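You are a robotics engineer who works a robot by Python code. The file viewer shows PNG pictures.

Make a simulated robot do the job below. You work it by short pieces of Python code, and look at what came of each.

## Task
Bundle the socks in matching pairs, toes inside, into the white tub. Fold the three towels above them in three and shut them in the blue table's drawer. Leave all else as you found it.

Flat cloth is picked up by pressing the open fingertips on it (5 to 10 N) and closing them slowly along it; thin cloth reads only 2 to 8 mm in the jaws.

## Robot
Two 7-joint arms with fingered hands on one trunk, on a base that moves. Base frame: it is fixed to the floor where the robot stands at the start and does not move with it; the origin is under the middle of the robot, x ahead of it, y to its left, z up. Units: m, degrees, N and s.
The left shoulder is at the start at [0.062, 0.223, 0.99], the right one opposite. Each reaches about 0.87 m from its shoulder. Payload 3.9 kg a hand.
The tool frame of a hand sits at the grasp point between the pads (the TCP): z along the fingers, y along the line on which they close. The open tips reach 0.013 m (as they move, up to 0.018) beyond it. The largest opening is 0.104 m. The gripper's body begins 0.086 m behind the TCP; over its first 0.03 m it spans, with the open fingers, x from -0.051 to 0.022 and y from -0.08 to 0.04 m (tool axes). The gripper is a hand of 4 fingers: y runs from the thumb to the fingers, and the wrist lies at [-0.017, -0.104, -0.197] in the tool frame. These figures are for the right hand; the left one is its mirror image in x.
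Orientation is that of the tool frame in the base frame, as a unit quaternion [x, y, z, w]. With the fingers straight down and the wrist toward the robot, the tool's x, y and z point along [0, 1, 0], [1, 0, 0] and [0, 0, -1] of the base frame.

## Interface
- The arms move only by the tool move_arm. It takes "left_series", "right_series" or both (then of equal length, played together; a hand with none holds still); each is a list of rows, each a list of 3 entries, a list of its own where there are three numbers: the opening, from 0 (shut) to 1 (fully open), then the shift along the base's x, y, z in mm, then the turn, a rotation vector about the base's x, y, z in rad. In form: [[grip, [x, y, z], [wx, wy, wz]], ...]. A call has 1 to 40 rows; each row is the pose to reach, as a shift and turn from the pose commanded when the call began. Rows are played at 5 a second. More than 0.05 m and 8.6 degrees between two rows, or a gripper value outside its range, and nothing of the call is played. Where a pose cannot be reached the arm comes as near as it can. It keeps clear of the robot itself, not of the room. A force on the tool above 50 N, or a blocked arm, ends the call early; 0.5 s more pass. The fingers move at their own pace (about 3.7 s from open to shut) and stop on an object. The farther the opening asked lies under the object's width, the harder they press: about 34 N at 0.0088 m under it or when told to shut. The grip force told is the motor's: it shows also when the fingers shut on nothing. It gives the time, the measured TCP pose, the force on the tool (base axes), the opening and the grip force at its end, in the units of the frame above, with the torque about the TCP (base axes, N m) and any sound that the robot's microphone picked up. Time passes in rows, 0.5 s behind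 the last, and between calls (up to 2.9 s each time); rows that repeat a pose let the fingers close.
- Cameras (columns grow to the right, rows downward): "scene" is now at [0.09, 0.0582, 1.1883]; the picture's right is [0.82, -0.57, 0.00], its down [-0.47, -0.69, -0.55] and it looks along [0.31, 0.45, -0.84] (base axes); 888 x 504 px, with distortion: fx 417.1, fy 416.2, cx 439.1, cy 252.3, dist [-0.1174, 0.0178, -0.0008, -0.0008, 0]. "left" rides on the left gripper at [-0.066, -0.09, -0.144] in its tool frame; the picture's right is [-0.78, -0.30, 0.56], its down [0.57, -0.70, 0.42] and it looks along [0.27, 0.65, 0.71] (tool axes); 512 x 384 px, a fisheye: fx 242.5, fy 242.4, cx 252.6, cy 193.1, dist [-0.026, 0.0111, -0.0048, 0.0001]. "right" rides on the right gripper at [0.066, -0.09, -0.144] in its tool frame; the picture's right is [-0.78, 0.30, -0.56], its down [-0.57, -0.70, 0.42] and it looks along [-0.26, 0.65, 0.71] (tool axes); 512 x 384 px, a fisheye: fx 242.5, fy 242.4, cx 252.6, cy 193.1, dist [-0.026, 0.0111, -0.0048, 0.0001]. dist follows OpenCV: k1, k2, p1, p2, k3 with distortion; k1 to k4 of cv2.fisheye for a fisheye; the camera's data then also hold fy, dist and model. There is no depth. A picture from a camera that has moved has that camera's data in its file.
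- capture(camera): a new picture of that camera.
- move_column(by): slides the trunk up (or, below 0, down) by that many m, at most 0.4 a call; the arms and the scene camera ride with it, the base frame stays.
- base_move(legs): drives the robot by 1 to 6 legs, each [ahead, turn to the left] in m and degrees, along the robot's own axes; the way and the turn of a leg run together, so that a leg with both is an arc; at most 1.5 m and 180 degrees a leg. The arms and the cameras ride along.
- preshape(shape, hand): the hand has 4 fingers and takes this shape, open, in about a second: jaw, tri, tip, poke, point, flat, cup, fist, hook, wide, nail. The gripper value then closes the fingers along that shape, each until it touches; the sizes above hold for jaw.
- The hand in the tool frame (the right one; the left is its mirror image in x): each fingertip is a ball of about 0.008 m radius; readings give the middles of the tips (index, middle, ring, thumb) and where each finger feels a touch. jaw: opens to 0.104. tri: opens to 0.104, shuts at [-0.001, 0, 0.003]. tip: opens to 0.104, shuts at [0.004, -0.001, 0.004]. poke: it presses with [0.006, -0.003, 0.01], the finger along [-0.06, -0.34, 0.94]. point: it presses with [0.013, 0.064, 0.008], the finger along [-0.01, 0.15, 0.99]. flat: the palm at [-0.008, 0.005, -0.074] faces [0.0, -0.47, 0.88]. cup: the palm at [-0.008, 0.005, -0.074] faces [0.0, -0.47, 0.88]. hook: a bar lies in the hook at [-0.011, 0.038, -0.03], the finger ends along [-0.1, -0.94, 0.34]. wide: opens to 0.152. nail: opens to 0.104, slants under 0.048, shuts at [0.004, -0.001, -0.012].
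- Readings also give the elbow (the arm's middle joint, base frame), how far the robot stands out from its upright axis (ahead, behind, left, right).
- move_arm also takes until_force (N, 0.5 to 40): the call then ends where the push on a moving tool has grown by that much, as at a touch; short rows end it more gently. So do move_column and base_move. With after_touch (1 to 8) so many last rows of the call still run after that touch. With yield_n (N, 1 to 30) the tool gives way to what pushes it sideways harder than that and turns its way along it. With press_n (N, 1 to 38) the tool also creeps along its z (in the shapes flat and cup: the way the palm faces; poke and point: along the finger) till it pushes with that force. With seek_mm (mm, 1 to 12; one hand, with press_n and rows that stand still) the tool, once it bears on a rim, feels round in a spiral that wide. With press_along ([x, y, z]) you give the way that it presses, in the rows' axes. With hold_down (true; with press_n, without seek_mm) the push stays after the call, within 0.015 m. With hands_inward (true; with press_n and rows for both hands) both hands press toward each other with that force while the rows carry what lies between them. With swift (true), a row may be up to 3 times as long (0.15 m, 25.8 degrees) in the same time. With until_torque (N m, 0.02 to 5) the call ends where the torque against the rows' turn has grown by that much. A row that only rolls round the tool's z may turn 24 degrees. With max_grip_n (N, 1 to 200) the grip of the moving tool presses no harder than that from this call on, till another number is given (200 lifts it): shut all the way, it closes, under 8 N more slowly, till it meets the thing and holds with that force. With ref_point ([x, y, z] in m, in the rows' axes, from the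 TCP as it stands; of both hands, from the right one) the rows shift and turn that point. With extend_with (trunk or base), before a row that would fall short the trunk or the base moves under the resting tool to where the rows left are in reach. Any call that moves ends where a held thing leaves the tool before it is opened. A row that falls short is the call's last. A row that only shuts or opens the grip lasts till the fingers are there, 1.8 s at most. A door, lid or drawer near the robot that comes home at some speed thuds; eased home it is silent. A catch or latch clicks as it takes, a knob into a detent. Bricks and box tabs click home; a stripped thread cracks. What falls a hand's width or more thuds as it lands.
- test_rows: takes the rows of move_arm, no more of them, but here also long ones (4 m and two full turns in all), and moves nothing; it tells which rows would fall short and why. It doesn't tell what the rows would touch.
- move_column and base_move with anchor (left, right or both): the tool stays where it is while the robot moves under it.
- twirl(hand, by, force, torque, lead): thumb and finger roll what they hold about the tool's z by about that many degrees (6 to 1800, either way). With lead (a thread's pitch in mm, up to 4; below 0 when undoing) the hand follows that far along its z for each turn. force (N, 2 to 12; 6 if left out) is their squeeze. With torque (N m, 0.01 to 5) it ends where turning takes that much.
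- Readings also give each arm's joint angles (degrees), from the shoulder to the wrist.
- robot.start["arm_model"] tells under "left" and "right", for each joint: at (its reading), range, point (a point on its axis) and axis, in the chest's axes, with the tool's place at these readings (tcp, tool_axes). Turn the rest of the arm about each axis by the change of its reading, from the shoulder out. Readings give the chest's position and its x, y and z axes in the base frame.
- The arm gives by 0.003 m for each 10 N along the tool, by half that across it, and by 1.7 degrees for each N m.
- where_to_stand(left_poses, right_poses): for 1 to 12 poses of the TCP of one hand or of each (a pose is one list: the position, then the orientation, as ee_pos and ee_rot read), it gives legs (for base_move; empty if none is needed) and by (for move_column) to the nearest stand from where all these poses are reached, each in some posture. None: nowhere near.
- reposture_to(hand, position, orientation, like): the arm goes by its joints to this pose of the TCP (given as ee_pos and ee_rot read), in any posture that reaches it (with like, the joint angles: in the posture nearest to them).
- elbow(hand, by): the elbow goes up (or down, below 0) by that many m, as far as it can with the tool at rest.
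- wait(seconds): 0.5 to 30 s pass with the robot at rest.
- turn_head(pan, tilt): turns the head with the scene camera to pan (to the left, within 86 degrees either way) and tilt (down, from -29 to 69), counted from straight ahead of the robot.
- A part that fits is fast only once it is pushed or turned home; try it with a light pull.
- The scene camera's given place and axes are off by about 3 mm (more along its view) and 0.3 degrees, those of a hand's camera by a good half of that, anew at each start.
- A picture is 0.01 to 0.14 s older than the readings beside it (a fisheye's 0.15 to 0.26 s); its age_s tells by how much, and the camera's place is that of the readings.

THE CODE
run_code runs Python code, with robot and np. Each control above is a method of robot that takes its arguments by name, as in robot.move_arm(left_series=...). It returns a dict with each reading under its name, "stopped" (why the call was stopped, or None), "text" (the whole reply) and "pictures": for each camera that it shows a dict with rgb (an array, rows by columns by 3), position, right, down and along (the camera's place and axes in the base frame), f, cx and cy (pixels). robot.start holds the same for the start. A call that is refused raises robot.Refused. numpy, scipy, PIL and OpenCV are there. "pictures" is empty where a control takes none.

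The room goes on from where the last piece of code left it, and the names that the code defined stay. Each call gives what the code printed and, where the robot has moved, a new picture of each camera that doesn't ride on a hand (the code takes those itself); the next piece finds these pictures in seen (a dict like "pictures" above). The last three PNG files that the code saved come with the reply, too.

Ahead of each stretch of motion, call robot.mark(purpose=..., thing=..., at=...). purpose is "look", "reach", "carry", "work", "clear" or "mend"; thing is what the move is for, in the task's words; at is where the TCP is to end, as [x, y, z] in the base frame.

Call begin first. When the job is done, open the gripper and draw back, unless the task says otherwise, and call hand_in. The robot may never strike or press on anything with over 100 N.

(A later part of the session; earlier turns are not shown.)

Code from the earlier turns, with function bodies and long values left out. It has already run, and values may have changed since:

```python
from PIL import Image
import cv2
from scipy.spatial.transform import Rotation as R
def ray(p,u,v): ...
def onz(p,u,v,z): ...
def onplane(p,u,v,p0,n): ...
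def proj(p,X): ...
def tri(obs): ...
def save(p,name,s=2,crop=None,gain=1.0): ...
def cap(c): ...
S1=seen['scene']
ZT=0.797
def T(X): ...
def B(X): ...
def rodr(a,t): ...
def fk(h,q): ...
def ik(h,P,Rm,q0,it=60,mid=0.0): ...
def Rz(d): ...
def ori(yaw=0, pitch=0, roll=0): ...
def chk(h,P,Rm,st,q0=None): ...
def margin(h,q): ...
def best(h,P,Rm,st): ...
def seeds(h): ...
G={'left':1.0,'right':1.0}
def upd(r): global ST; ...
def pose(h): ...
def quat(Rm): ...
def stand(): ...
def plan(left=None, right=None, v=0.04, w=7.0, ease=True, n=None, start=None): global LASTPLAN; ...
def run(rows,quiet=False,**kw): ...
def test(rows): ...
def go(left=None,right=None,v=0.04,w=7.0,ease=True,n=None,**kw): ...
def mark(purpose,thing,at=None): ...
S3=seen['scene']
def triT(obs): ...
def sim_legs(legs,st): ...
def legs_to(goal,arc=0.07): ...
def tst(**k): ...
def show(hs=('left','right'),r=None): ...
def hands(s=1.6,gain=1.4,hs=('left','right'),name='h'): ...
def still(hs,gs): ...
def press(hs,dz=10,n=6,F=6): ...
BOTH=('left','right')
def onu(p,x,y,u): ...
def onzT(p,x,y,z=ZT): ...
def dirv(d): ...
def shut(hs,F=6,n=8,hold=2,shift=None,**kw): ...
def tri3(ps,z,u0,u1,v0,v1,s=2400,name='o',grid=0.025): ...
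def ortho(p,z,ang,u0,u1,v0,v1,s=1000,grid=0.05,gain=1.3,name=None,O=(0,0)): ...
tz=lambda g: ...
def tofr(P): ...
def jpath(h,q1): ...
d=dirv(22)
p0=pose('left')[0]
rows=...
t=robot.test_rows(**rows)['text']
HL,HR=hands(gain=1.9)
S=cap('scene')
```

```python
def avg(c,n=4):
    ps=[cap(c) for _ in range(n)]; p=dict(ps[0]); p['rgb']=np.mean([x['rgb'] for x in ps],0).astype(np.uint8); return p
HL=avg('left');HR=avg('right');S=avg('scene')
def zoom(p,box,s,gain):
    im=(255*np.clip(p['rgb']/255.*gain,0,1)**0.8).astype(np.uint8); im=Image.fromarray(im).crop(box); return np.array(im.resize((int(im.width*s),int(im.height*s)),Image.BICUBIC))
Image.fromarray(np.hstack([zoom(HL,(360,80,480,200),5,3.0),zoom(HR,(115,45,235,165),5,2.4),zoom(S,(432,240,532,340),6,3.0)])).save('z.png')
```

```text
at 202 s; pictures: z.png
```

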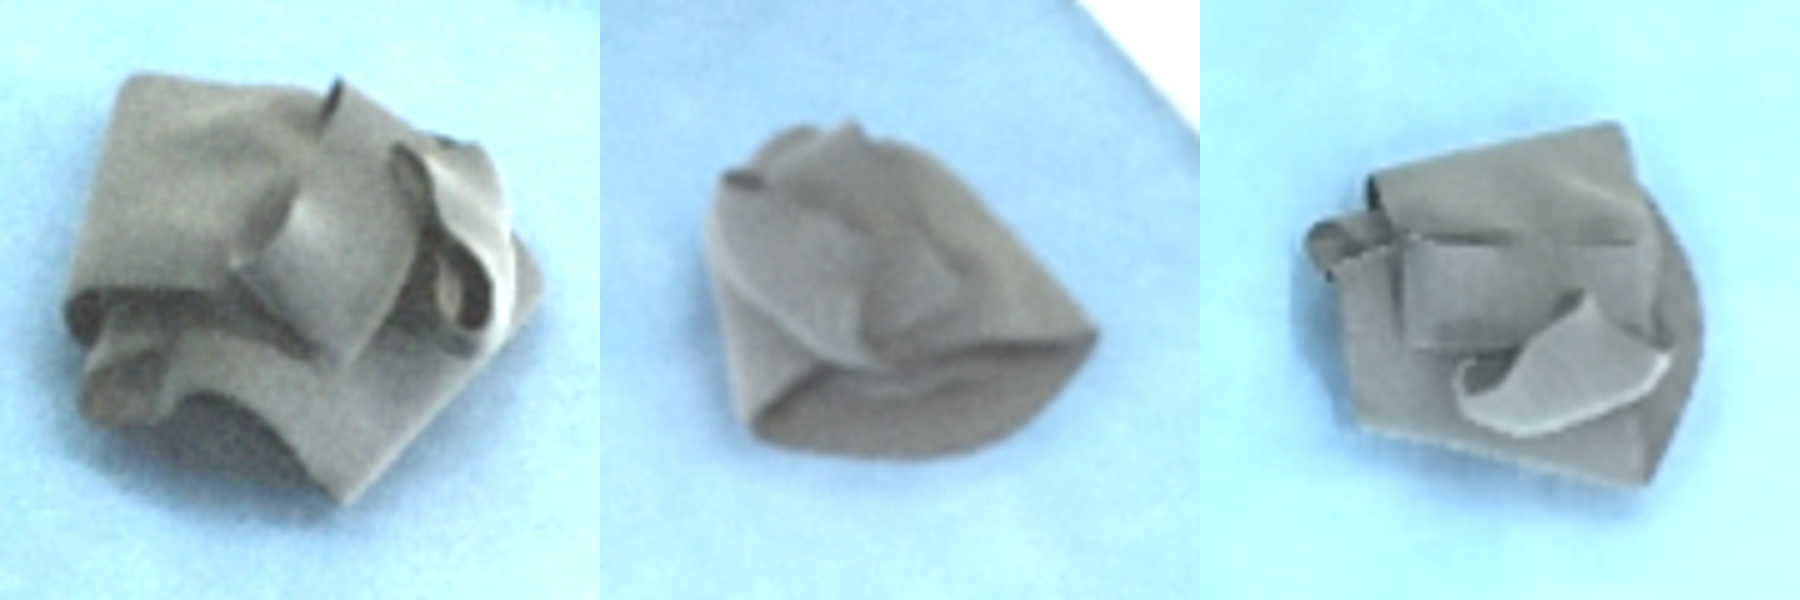

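```python
mark('reach','dark sock bundle',(0.64,0.268,0.812))
go(right=[((0.62,0.22,0.905),ori(8),0.88),((0.639,0.27,0.86),ori(2),0.90),((0.639,0.27,0.805),ori(2),0.90)],v=0.03)
gs=np.linspace(0.90,0.20,13)[1:]
rows={'right_series':[[float(g),[0,0,float((tz(g)-tz(0.90))*1000-1)],[0,0,0]] for i,g in enumerate(gs)]}
rows['right_series']+=[rows['right_series'][-1]]*2
run(rows,max_grip_n=8)
mark('carry','dark sock bundle',(0.53,-0.08,0.828))
go(right=[((0.637,0.265,0.865),),((0.62,0.20,0.92),ori(2,5))],v=0.02)
HL,HR=hands(gain=1.9)
```

```text
t 205.7 stopped: None stand [0.078, 0.367, -17.4, 1.238]
right [0.6391 0.2701 0.8058] ypr [ 1.9 -0.1 -0.2] F [ 0.1 -0.3  0.3] gap 0.1373 gf 0.0 q [60, 26, -90, 87, 23, -54, 80] el [0.32 0.   1.11]
   tips [[0.0145, 0.0751, -0.008], [-0.0117, 0.0756, -0.0075], [-0.036, 0.076, -0.0099], [-0.0004, -0.0782, -0.0083]]
t 209.9 stopped: None stand [0.078, 0.367, -17.4, 1.238]
right [0.6387 0.2696 0.815 ] ypr [ 1.9 -0.1 -0.2] F [ 0.1 -0.1  0.5] gap 0.0356 gf 7.6 q [60, 27, -90, 88, 24, -55, 80] el [ 0.32 -0.    1.12]
   tips [[0.0093, 0.0232, 0.0032], [-0.0114, 0.0269, 0.0037], [-0.0314, 0.0244, -0.0004], [0.0015, -0.0215, 0.0021]]
  | left_mean force: [-0.07, -0.1, -0.04]
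  | right_mean force: [0.05, -0.25, 0.17]
t 212.2 stopped: None stand [0.078, 0.367, -17.4, 1.238]
right [0.62   0.2003 0.9205] ypr [2.3 5.2 0.1] F [-0.2 -0.4  0. ] gap 0.0252 gf 1.2 q [63, 48, -84, 112, 25, -58, 78] el [ 0.28 -0.08  1.17]
   tips [[0.0094, 0.0195, 0.0038], [-0.0113, 0.0221, 0.0047], [-0.0313, 0.0162, 0.0001], [-0.0001, -0.0227, 0.0032]]
at 212 s; pictures: scene, h.png
```

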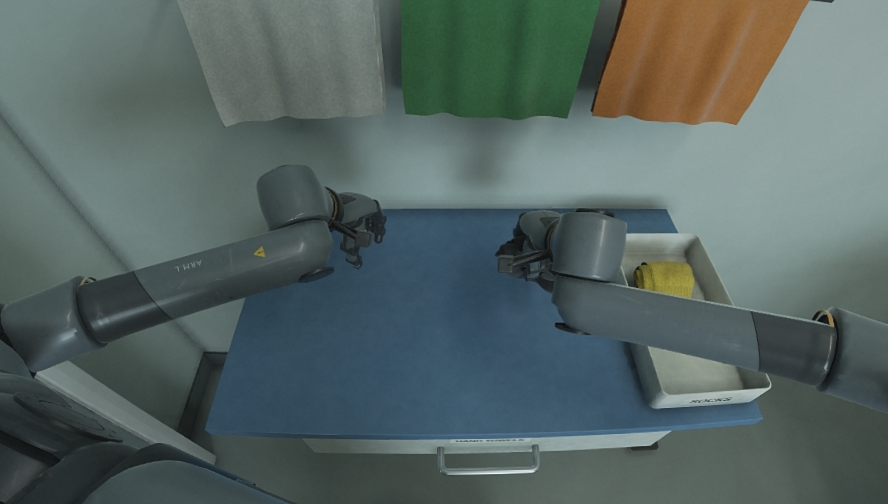

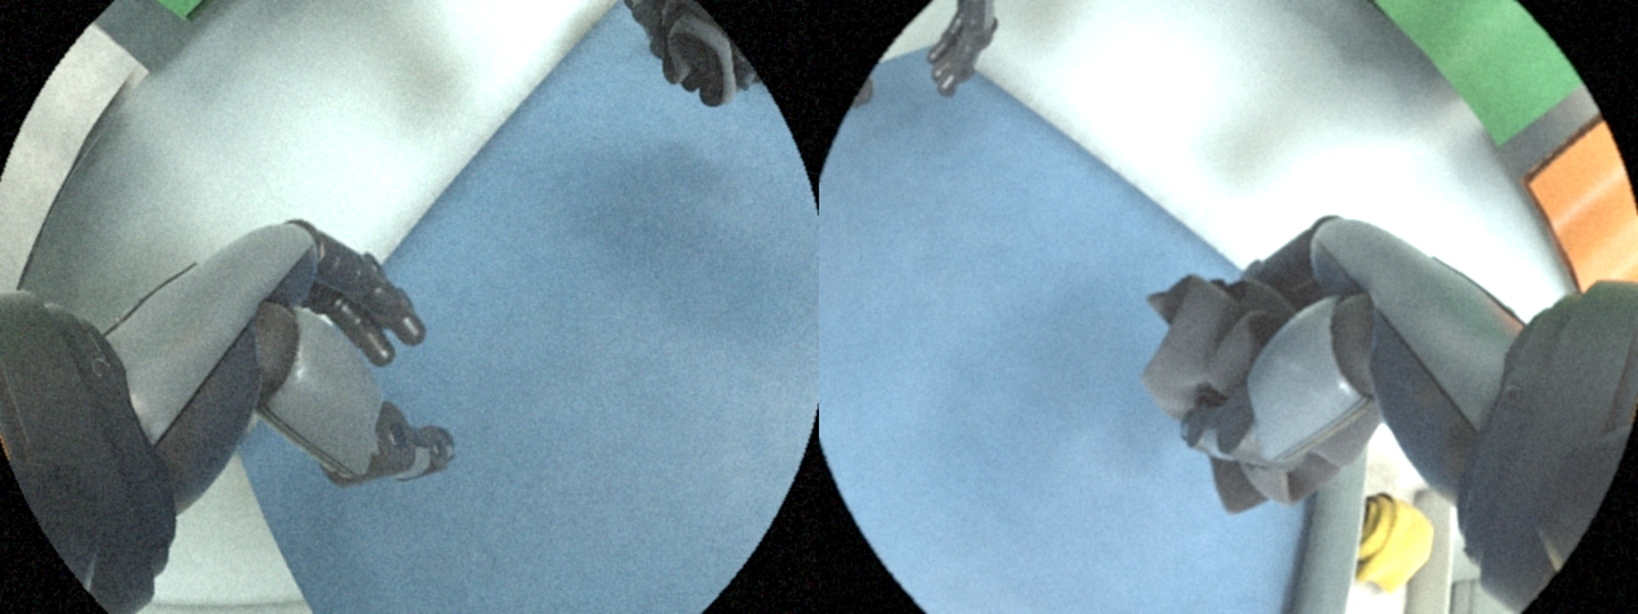

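```python
rows=plan(right=[((0.57,0.06,0.935),ori(2,8),0.18),((0.532,-0.072,0.915),ori(0,12)),((0.53,-0.078,0.855),ori(0,15)),((0.518,-0.078,0.828),ori(0,15))],v=0.028)
t=robot.test_rows(**rows)['text']; print(t.split('\n')[0])
if t.startswith('every row'):
    run(rows)
    mark('clear','dark sock bundle',(0.50,0.10,0.95))
    go(right=[((0.518,-0.078,0.829),ori(0,12),0.52)],n=8,ease=False,quiet=True)
    go(right=[((0.515,-0.078,0.875),ori(0,10),0.56),((0.51,-0.06,0.935),ori(5,5),0.56)],v=0.025)
    HL,HR=hands(gain=1.9)
```

```text
every row is in reach
t 215.9 stopped: None stand [0.078, 0.367, -17.4, 1.242]
right [ 0.5182 -0.0783  0.8275] ypr [-0.1 14.9 -0.1] F [ 0.2 -0.2  0.4] gap 0.0218 gf 1.2 q [18, 75, -60, 101, -15, -14, 89] el [ 0.07 -0.15  1.16]
   tips [[0.008, 0.0193, 0.0034], [-0.0118, 0.0183, 0.0037], [-0.0312, 0.0135, -0.0001], [-0.0001, -0.0213, 0.0029]]
t 220.1 stopped: None stand [0.078, 0.367, -17.4, 1.242]
right [ 0.5093 -0.0596  0.9352] ypr [5.  4.6 0.1] F [0. 0. 0.] gap 0.0855 gf 0.1 q [60, 94, -92, 123, 36, -21, 58] el [ 0.09 -0.16  1.29]
   tips [[0.0109, 0.05, 0.0035], [-0.0107, 0.0496, 0.0044], [-0.0339, 0.0499, 0.0007], [0.0004, -0.0515, 0.0037]]
at 220 s; pictures: scene, h.png
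```

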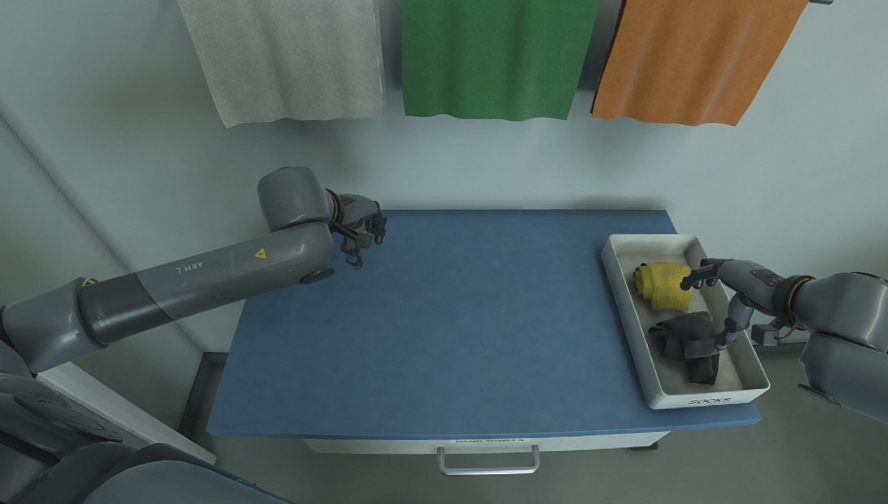

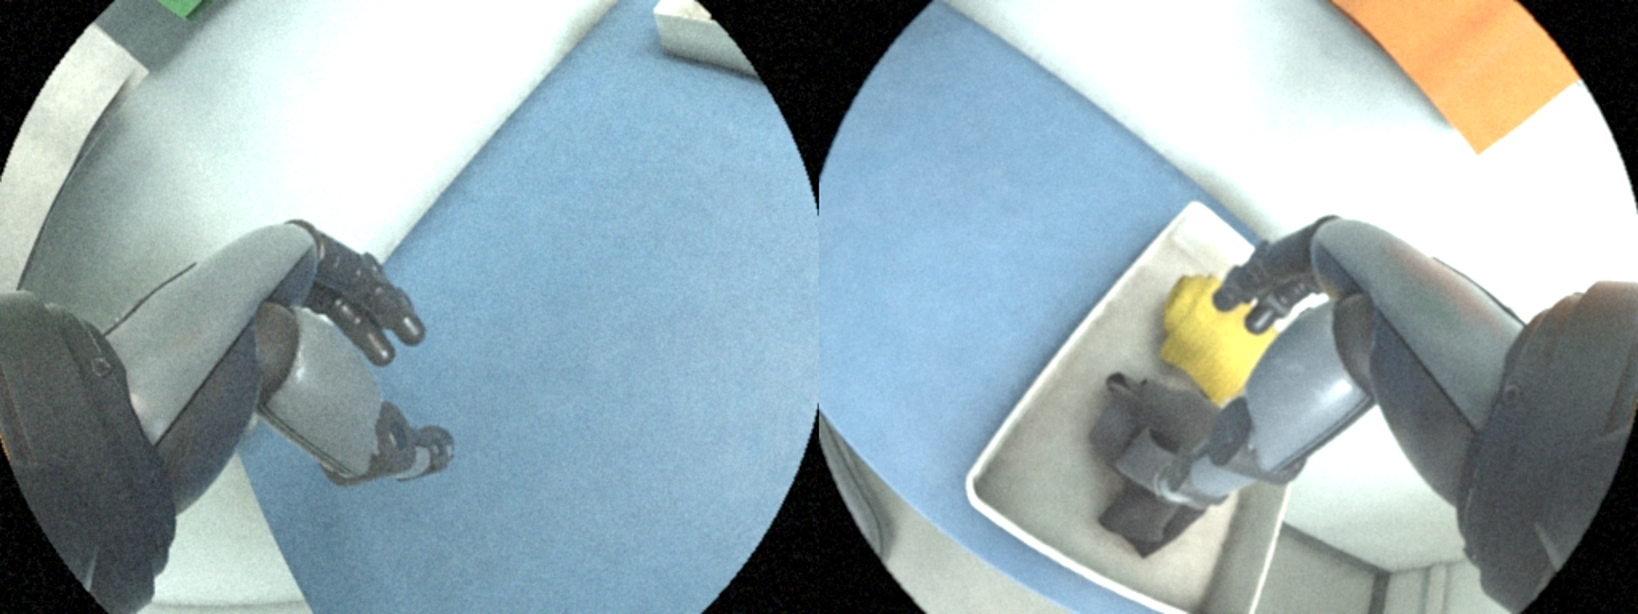

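```python
HR=avg('right');S=avg('scene')
Image.fromarray(np.hstack([zoom(HR,(150,215,290,355),6,2.4),zoom(S,(625,255,765,395),6,3.0)])).save('z.png')
tri3([S,HR],ZT+0.015,0.40,0.72,-0.2,0.03,2800)
```

```text
at 220 s; pictures: z.png, o.png
```

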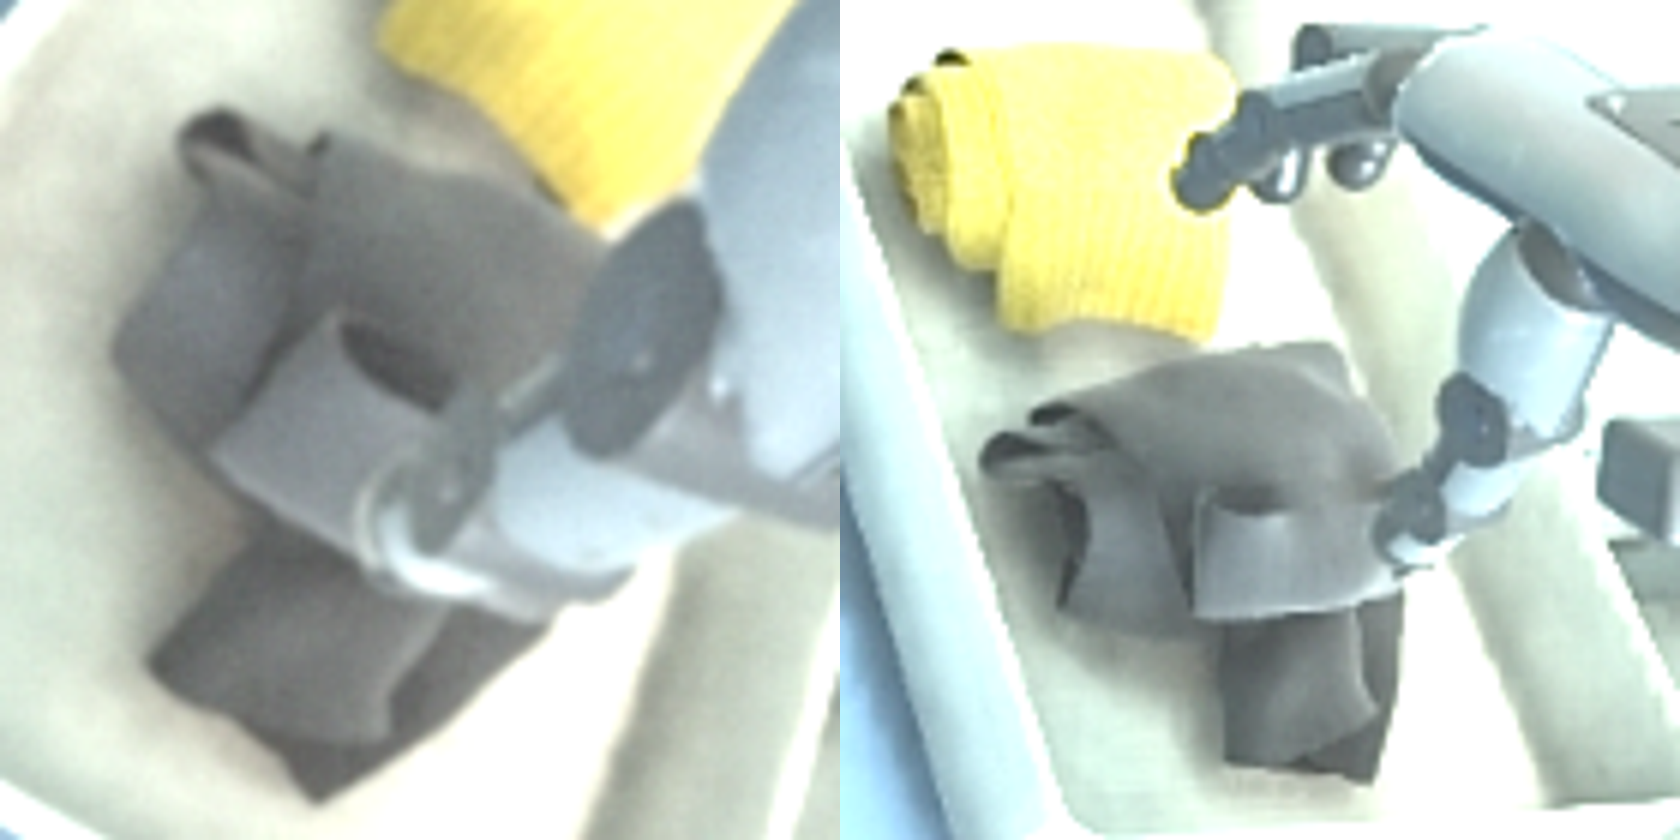

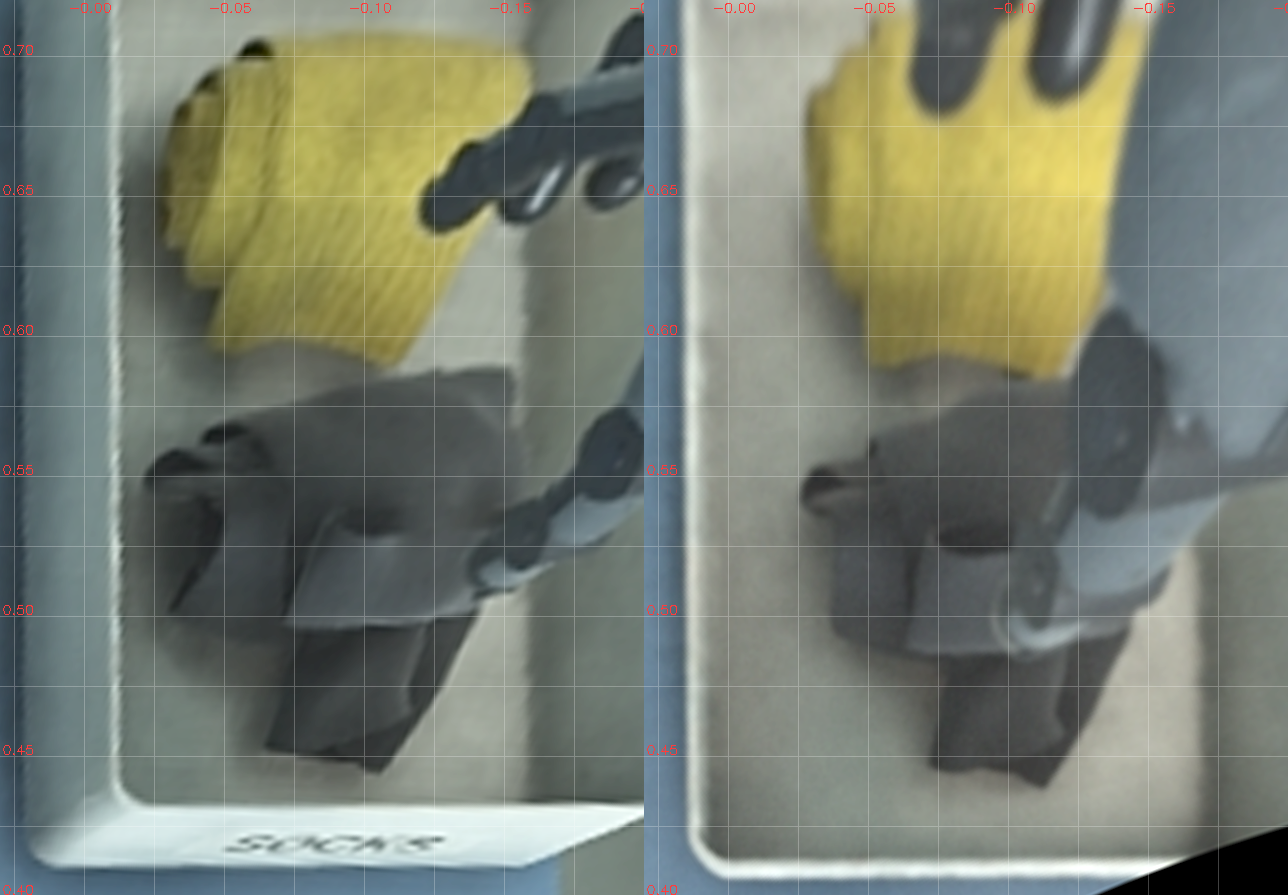

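```python
mark('mend','dark sock bundle',(0.485,-0.085,0.832))
go(right=[((0.55,-0.07,0.885),ori(0,0),0.25),((0.552,-0.072,0.86),ori(0,0),0.12)],n=10)
go(right=[((0.55,-0.072,0.836),),((0.52,-0.072,0.834),),((0.487,-0.072,0.833),)],v=0.008)
HL,HR=hands(gain=1.9)
```

```text
t 222.5 stopped: None stand [0.078, 0.367, -17.4, 1.239]
right [ 0.5525 -0.073   0.8604] ypr [-0.1  0.4 -0.2] F [-0.  -0.3  0.1] gap 0.0218 gf 0.1 q [59, 78, -95, 106, 36, -24, 62] el [ 0.15 -0.15  1.24]
   tips [[0.0075, 0.0133, 0.0023], [-0.0113, 0.0184, 0.0032], [-0.0312, 0.0129, 0.0008], [0.0, -0.0166, 0.0022]]
t 225.6 stopped: None stand [0.078, 0.367, -17.4, 1.239]
right [ 0.487  -0.0715  0.8335] ypr [-0.   0.3 -0.3] F [ 0.8 -0.2  1.6] gap 0.0192 gf 0.1 q [45, 85, -88, 113, 20, -22, 71] el [ 0.1  -0.16  1.23]
   tips [[0.0087, 0.0165, 0.0043], [-0.0104, 0.0168, 0.004], [-0.0307, 0.0172, -0.0003], [-0.0001, -0.0181, 0.0031]]
at 226 s; pictures: scene, h.png
```

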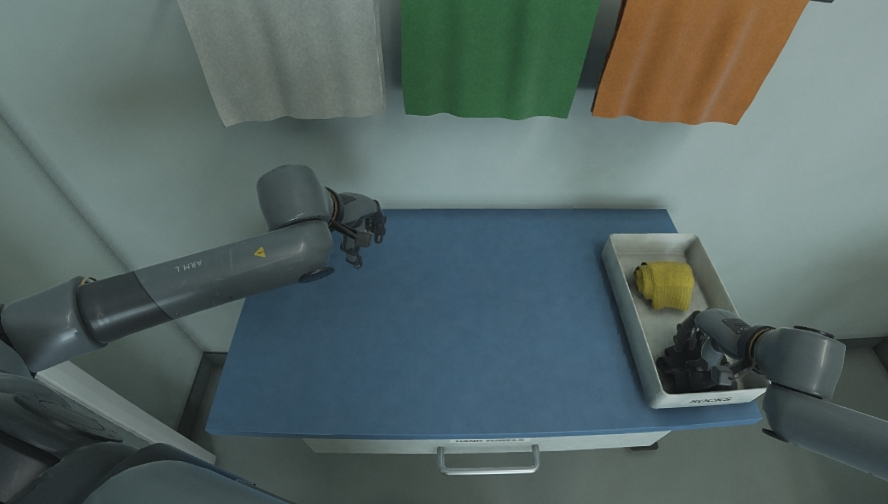

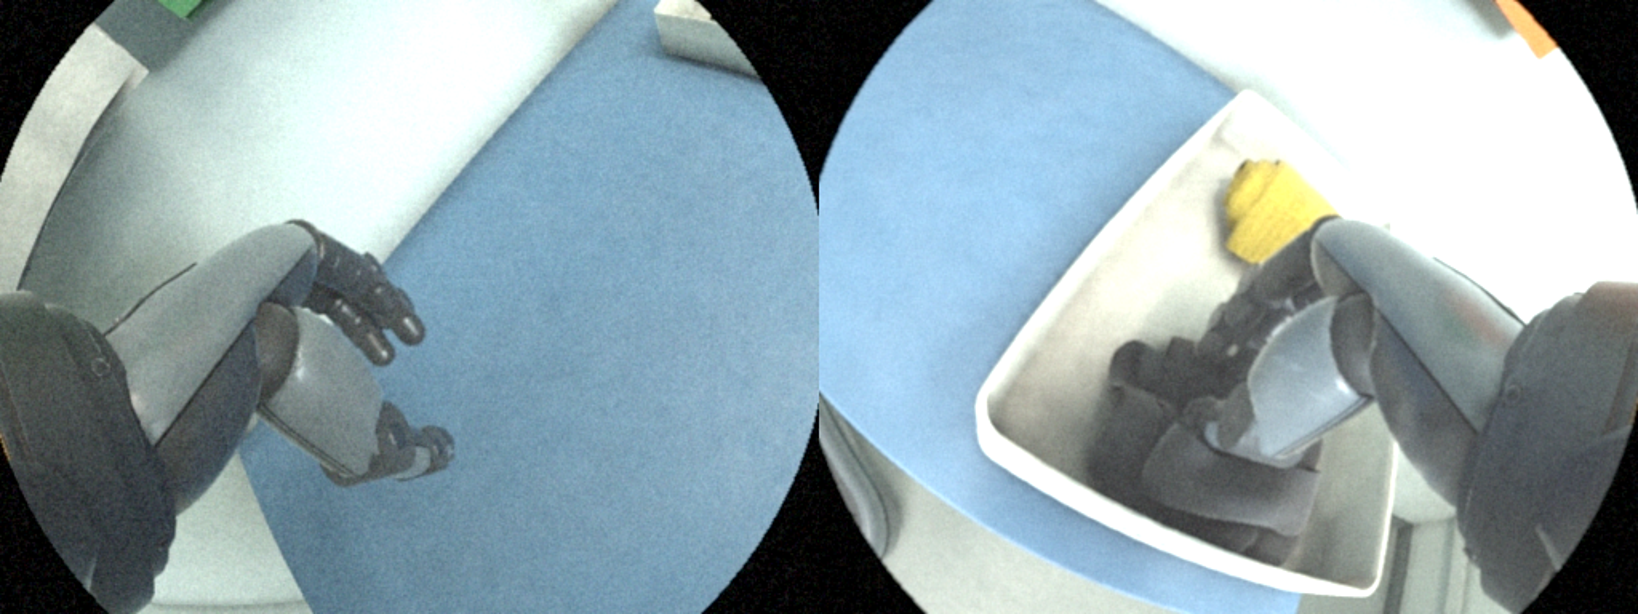

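```python
mark('clear','dark sock bundle',(0.56,-0.11,1.0))
go(right=[((0.49,-0.072,0.875),None,0.15),((0.52,-0.08,0.94),ori(0,10),0.3)],v=0.03)
HRt=avg('right'); St=avg('scene')
mark('look','towels')
upd(robot.turn_head(pan=2,tilt=30))
S5=avg('scene'); save(S5,'s',2,gain=1.2)
Image.fromarray(np.hstack([zoom(HRt,(150,230,290,370),6,2.4),zoom(St,(625,265,765,405),6,3.0)])).save('z.png')
print(T(S5['position']))
```

```text
t 227.3 stopped: None stand [0.078, 0.367, -17.4, 1.24]
right [ 0.5197 -0.0798  0.9398] ypr [-0.1  9.9  0.2] F [ 0.1 -0.   0.1] gap 0.0437 gf 0.0 q [51, 95, -85, 120, 19, -19, 75] el [ 0.08 -0.16  1.28]
   tips [[0.0097, 0.0311, 0.0039], [-0.01, 0.0311, 0.0044], [-0.0324, 0.0301, 0.0009], [-0.0005, -0.032, 0.0022]]
[0.2123099  0.32800162 1.4775    ]
at 229 s; pictures: scene, s.png, z.png
```

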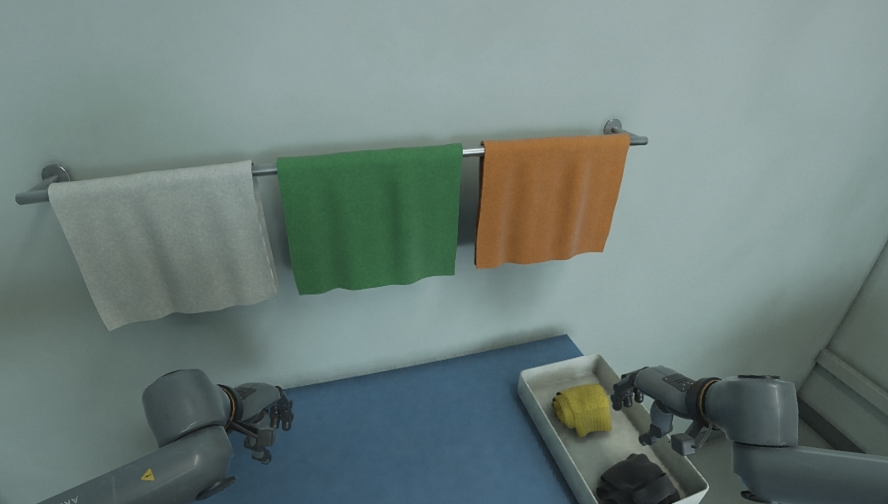

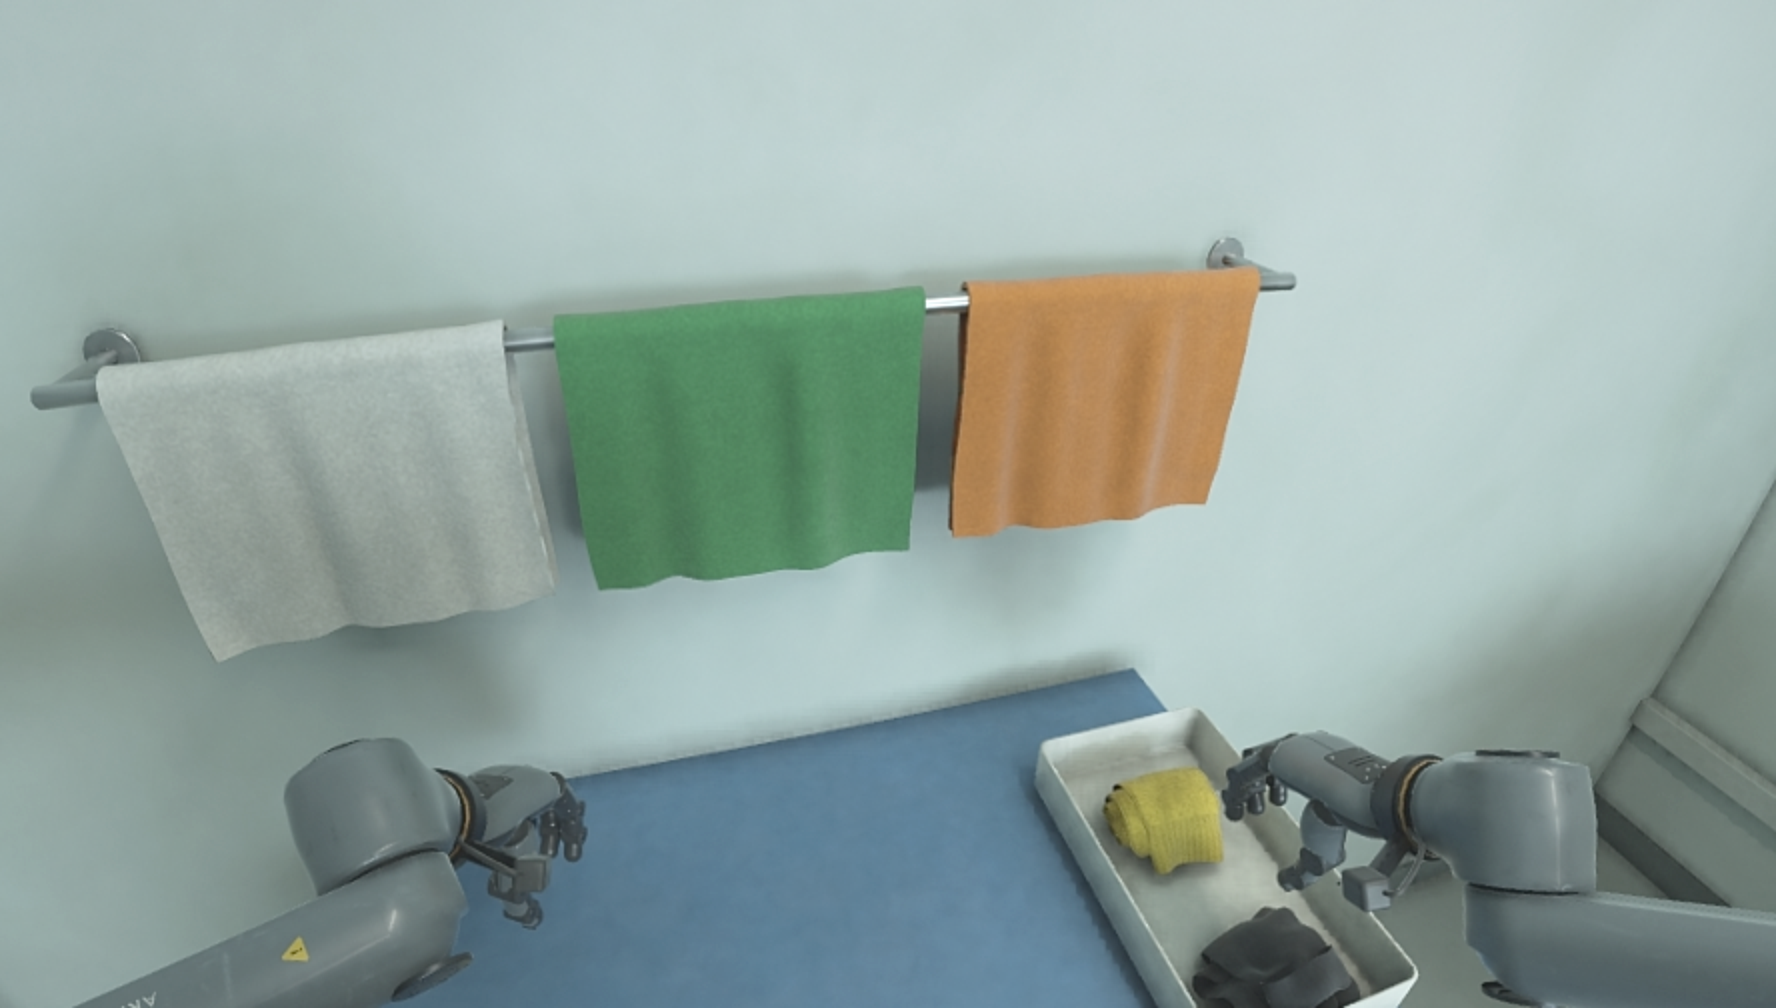

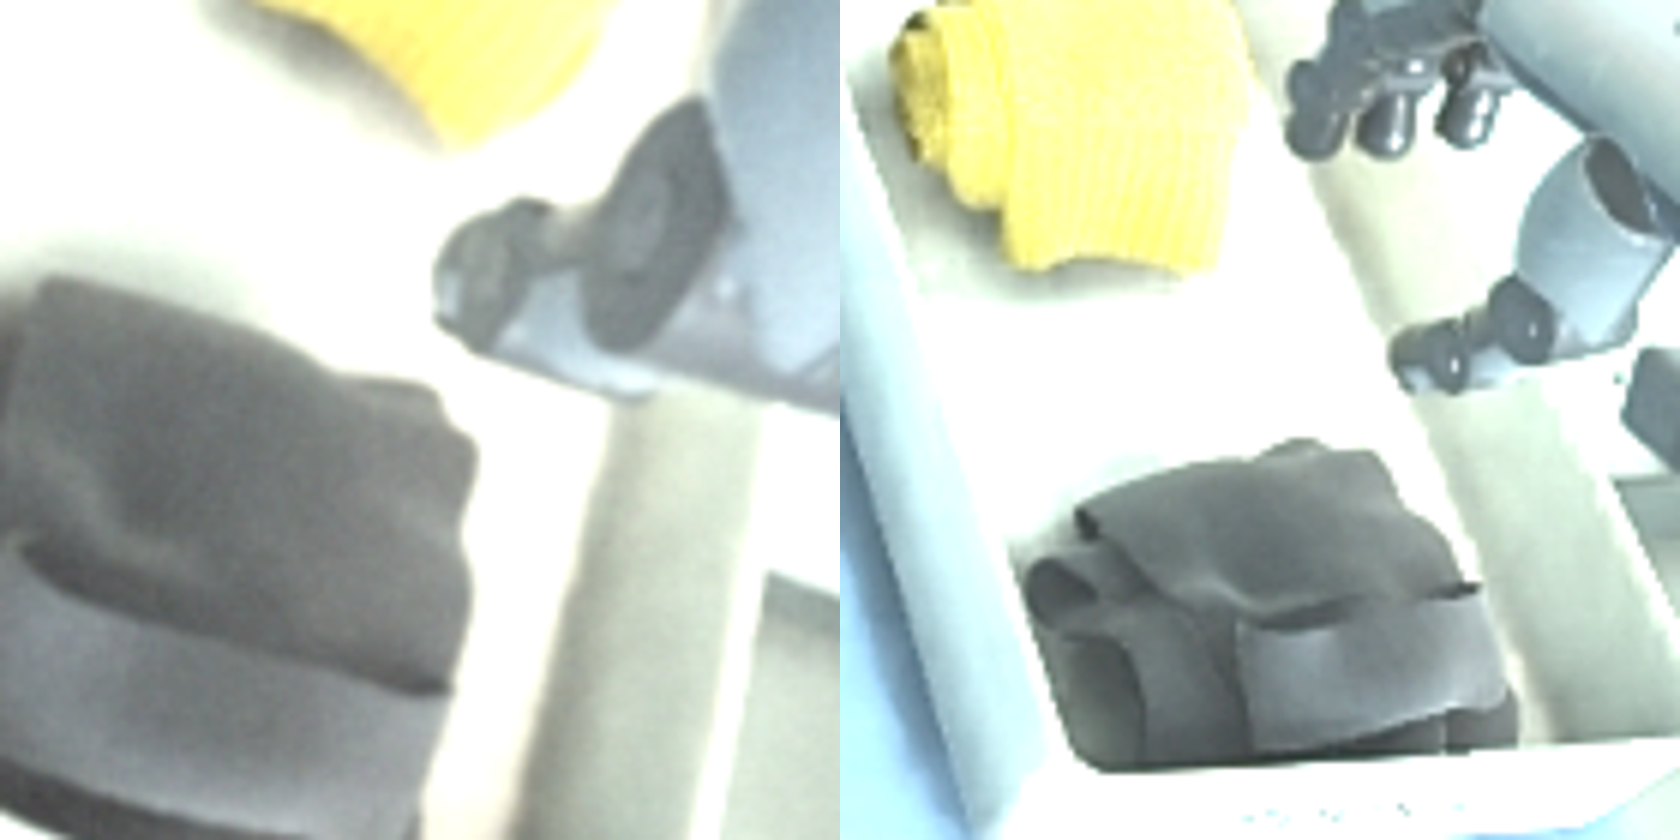

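```python
print('rail L',triT([(S1,186,121),(S3,586,69),(S5,17,199)]))
print('rail R',triT([(S1,725,112),(S5,647,141)]))
print('mount R',triT([(S1,701,115),(S5,613,128)]))
print('mount L',triT([(S3,617,66),(S5,56,176)]))
print('rail at orange L',triT([(S1,504,109),(S5,484,151.5)]))
print('rail at green L',triT([(S1,329,113),(S5,277,170)]))
for n,a,b in [('o bl',(499,242),(477,268)),('o br',(669,257),(603,251.5)),('g bl',(334,230),(299.5,294.5)),('g br',(474,242),(454.5,275)),('o tl',(506,100),(484,142)),('o tr',(693,101),(629,134.5))]:
    print(n,triT([(S1,*a),(S5,*b)]))
print([onu(S5,*uv,0.781).tolist() for uv in [(49,186),(251,162),(277,159),(462,145),(484,143),(629,135),(109,330),(274,294),(477,268),(603,251.5)]])
save(S5,'z',8,crop=(440,110,660,190),gain=1.2)
```

```text
rail L (array([0.785, 0.736, 1.299]), [0.0008, 0.0013, 0.0014])
rail R (array([ 0.787, -0.204,  1.298]), [0.0002, 0.0002])
mount R (array([ 0.876, -0.197,  1.299]), [0.0006, 0.0006])
mount L (array([0.867, 0.724, 1.302]), [0.0, 0.0])
rail at orange L (array([0.78 , 0.102, 1.299]), [0.0014, 0.0014])
rail at green L (array([0.778, 0.397, 1.3  ]), [0.0013, 0.0013])
o bl (array([0.781, 0.103, 1.095]), [0.0011, 0.0011])
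o br (array([ 0.778, -0.151,  1.09 ]), [0.0007, 0.0007])
g bl (array([0.778, 0.399, 1.096]), [0.001, 0.001])
g br (array([0.777, 0.144, 1.091]), [0.0004, 0.0004])
o tl (array([0.786, 0.1  , 1.312]), [0.001, 0.001])
o tr (array([ 0.784, -0.159,  1.312]), [0.0006, 0.0006])
[[0.781, 0.686, 1.314], [0.781, 0.427, 1.314], [0.781, 0.394, 1.315], [0.781, 0.136, 1.312], [0.781, 0.102, 1.313], [0.781, -0.157, 1.312], [0.781, 0.695, 1.08], [0.781, 0.437, 1.103], [0.781, 0.103, 1.095], [0.781, -0.154, 1.089]]
at 229 s; pictures: z.png
```

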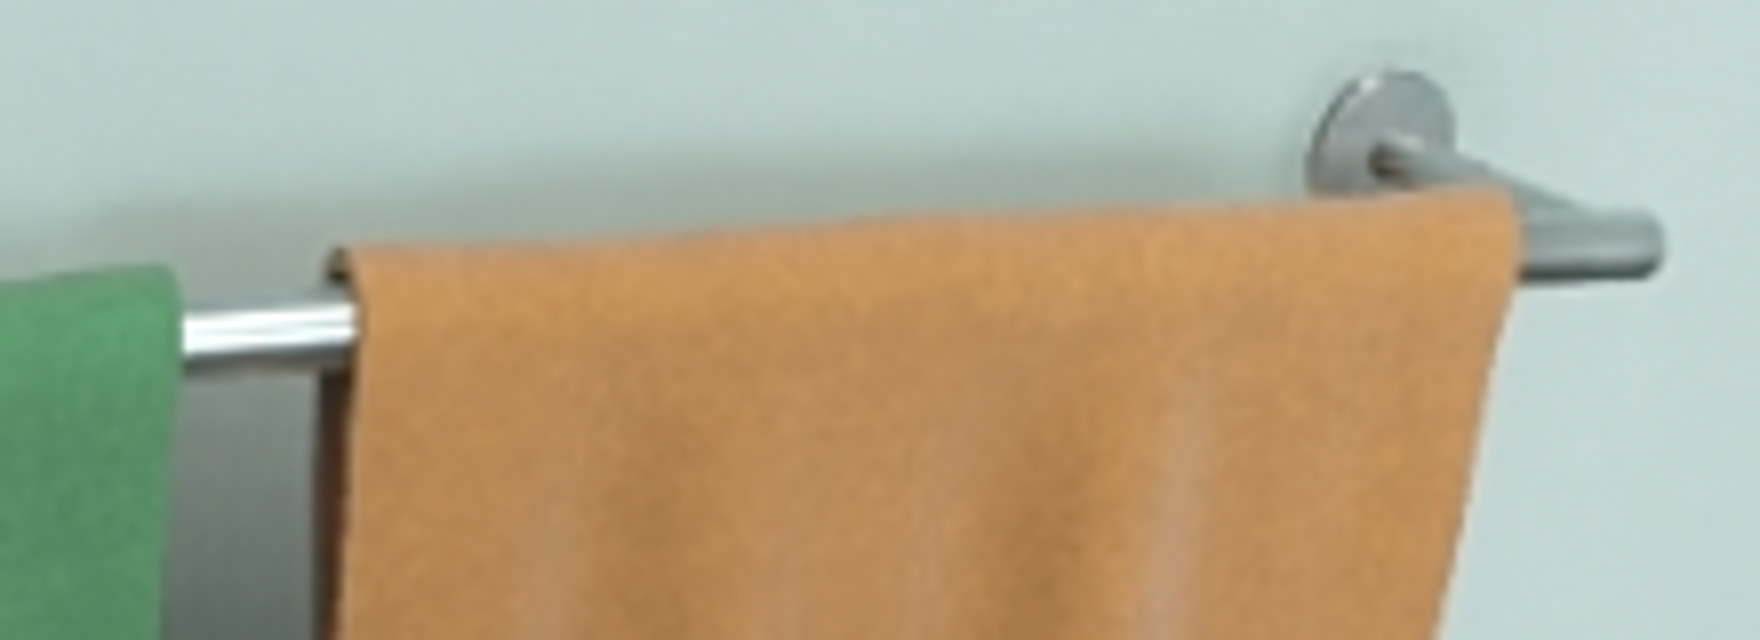

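```python
RU,RZ=0.786,1.299
def pair(u,vc,z,pitch,g=None,half=0.095,yl=-12,yr=10):
    return ((u,vc+half,z),ori(yl,pitch),g),((u,vc-half,z),ori(yr,pitch),g)
def both(*ws):
    return dict(left=[w[0] for w in ws],right=[w[1] for w in ws])
vo=-0.028
for pt in (25,35,45):
    print('pitch',pt)
    for h,w in zip(BOTH,pair(RU,vo,RZ,pt)): print(h,best(h,w[0],w[1],stand()))
    a=pair(0.69,vo,1.38,pt)
    k=both(a,pair(RU,vo,RZ,pt),pair(0.73,vo,1.27,pt),pair(0.64,vo,1.30,pt),pair(0.70,0.17,1.15,pt),pair(0.77,0.17,1.10,pt),pair(0.62,0.17,0.9,15),pair(0.48,0.17,0.82,10))
    k['left']=[((0.64,0.33,1.15),ori(-15,20))]+k['left']; k['right']=[((0.60,-0.11,1.15),ori(5,20))]+k['right']
    rows=plan(v=0.06,w=12,n=38,**k) if False else None
    W={h:[x for x in k[h]] for h in k}
    rows={}
    for h in BOTH:
        p0,R0_=pose(h); rows[h+'_series']=[[G[h],(B(np.array(x[0])-p0)*1000).tolist(),B(R.from_matrix(x[1]@R0_.T).as_rotvec()).tolist()] for x in k[h]]
    print([l for l in robot.test_rows(**rows)['text'].split('\n') if 'fingertips at' not in l])
def tlong(**k):
    rows={}
    for h in k:
        p0,R0_=pose(h); rows[h+'_series']=[[G[h],(B(np.array(x[0])-p0)*1000).tolist(),B(R.from_matrix(x[1]@R0_.T).as_rotvec()).tolist()] for x in k[h]]
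    try: print([l for l in robot.test_rows(**rows)['text'].split('\n') if 'fingertips at' not in l])
    except Exception as e: print('ERR',e)
```

```text
pitch 25
left (np.float64(40.0), array([100.,  18., -66.,  58.,  38., -75.,  68.]), array([0.49, 0.42, 1.31]))
right (np.float64(35.0), array([ 82.,  46., -31.,  50.,  77., -60., -14.]), array([ 0.31, -0.06,  1.28]))
['every row is in reach']
pitch 35
left (np.float64(41.0), array([ 94.,  21., -65.,  66.,  23., -74.,  75.]), array([0.5 , 0.44, 1.29]))
right (np.float64(48.0), array([ 72.,  49., -26.,  63.,  76., -50., -11.]), array([ 0.29, -0.09,  1.24]))
['every row is in reach']
pitch 45
left (np.float64(42.0), array([ 89.,  21., -65.,  71.,   8., -73.,  80.]), array([0.5 , 0.45, 1.26]))
right (np.float64(56.0), array([ 64.,  51., -24.,  71.,  77., -39., -11.]), array([ 0.27, -0.1 ,  1.22]))
['every row is in reach']
at 229 s; pictures: scene
```

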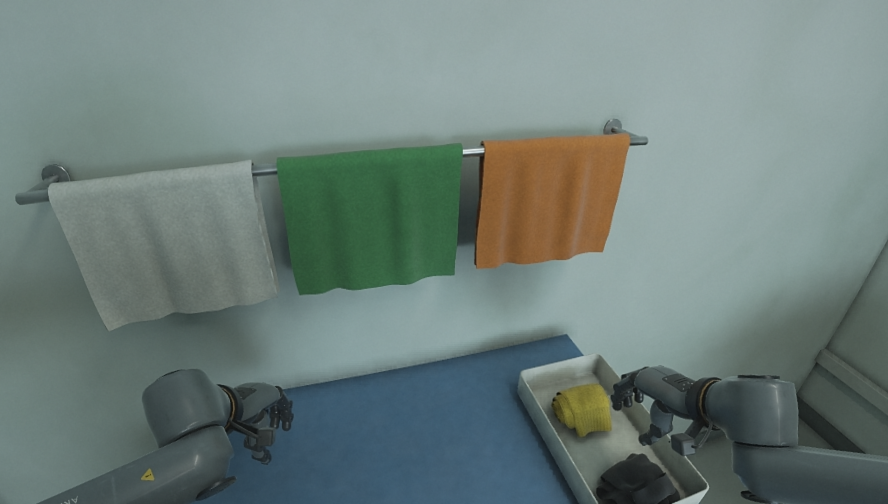

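```python
GMAX={'left':0.104,'right':0.152}
def pair(u,vc,z,pitch,gap=None,half=0.095,yl=-12,yr=10):
    return ((u,vc+half,z),ori(yl,pitch),None if gap is None else gap/GMAX['left']),((u,vc-half,z),ori(yr,pitch),None if gap is None else gap/GMAX['right'])
PT=30; zt=np.array([np.sin(np.radians(PT)),0,-np.cos(np.radians(PT))])
pre=np.array([RU,vo,RZ])-0.055*zt
k=both(pair(0.68,vo,1.33,PT,0.05,0.11),pair(0.725,vo,1.365,PT,0.05),pair(pre[0],vo,pre[2],PT,0.05))
k['left']=[((0.64,0.30,1.12),ori(-15,15))]+k['left']; k['right']=[((0.60,-0.12,1.13),ori(5,20))]+k['right']
mark('reach','orange towel',(RU,vo,RZ))
rows=plan(v=0.04,**k); t=robot.test_rows(**rows)['text']; print(t.split('\n')[0])
def railview(name='h',gain=1.3):
    ps=[avg(h,2) for h in BOTH]; ims=[]
    for p in ps:
        im=zoom(p,(0,0,512,384),1.7,gain).copy()
        for x,y in proj(p,B([[RU,v,RZ] for v in np.arange(-0.2,0.75,0.02)])):
            if 0<x<512 and 0<y<384: cv2.circle(im,(int(x*1.7),int(y*1.7)),1,(255,0,255),-1)
        ims.append(im)
    Image.fromarray(np.hstack(ims)).save(name+'.png'); return ps
if t.startswith('every'):
    run(rows); HL,HR=railview()
```

```text
every row is in reach
t 232.8 stopped: None stand [0.078, 0.367, -17.4, 1.238]
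left [0.7583 0.0668 1.3465] ypr [-12.   29.7  -0. ] F [-0.1 -0.6  0.4] gap 0.0481 gf 0.1 q [97, 15, -52, 62, 24, -82, 64] el [0.49 0.42 1.3 ]
   tips [[-0.0105, 0.0322, 0.0035], [0.0115, 0.0324, 0.004], [0.0322, 0.0318, 0.0002], [0.0008, -0.0332, 0.0025]]
right [ 0.7589 -0.1235  1.3467] ypr [10.2 29.9 -0. ] F [ 0.1  0.1 -0.1] gap 0.0481 gf 0.0 q [99, 65, -73, 61, 112, -43, -11] el [ 0.25 -0.09  1.36]
   tips [[0.0099, 0.0328, 0.004], [-0.011, 0.0313, 0.0039], [-0.0319, 0.0319, 0.0003], [-0.0002, -0.0332, 0.0026]]
at 233 s; pictures: scene, h.png
```

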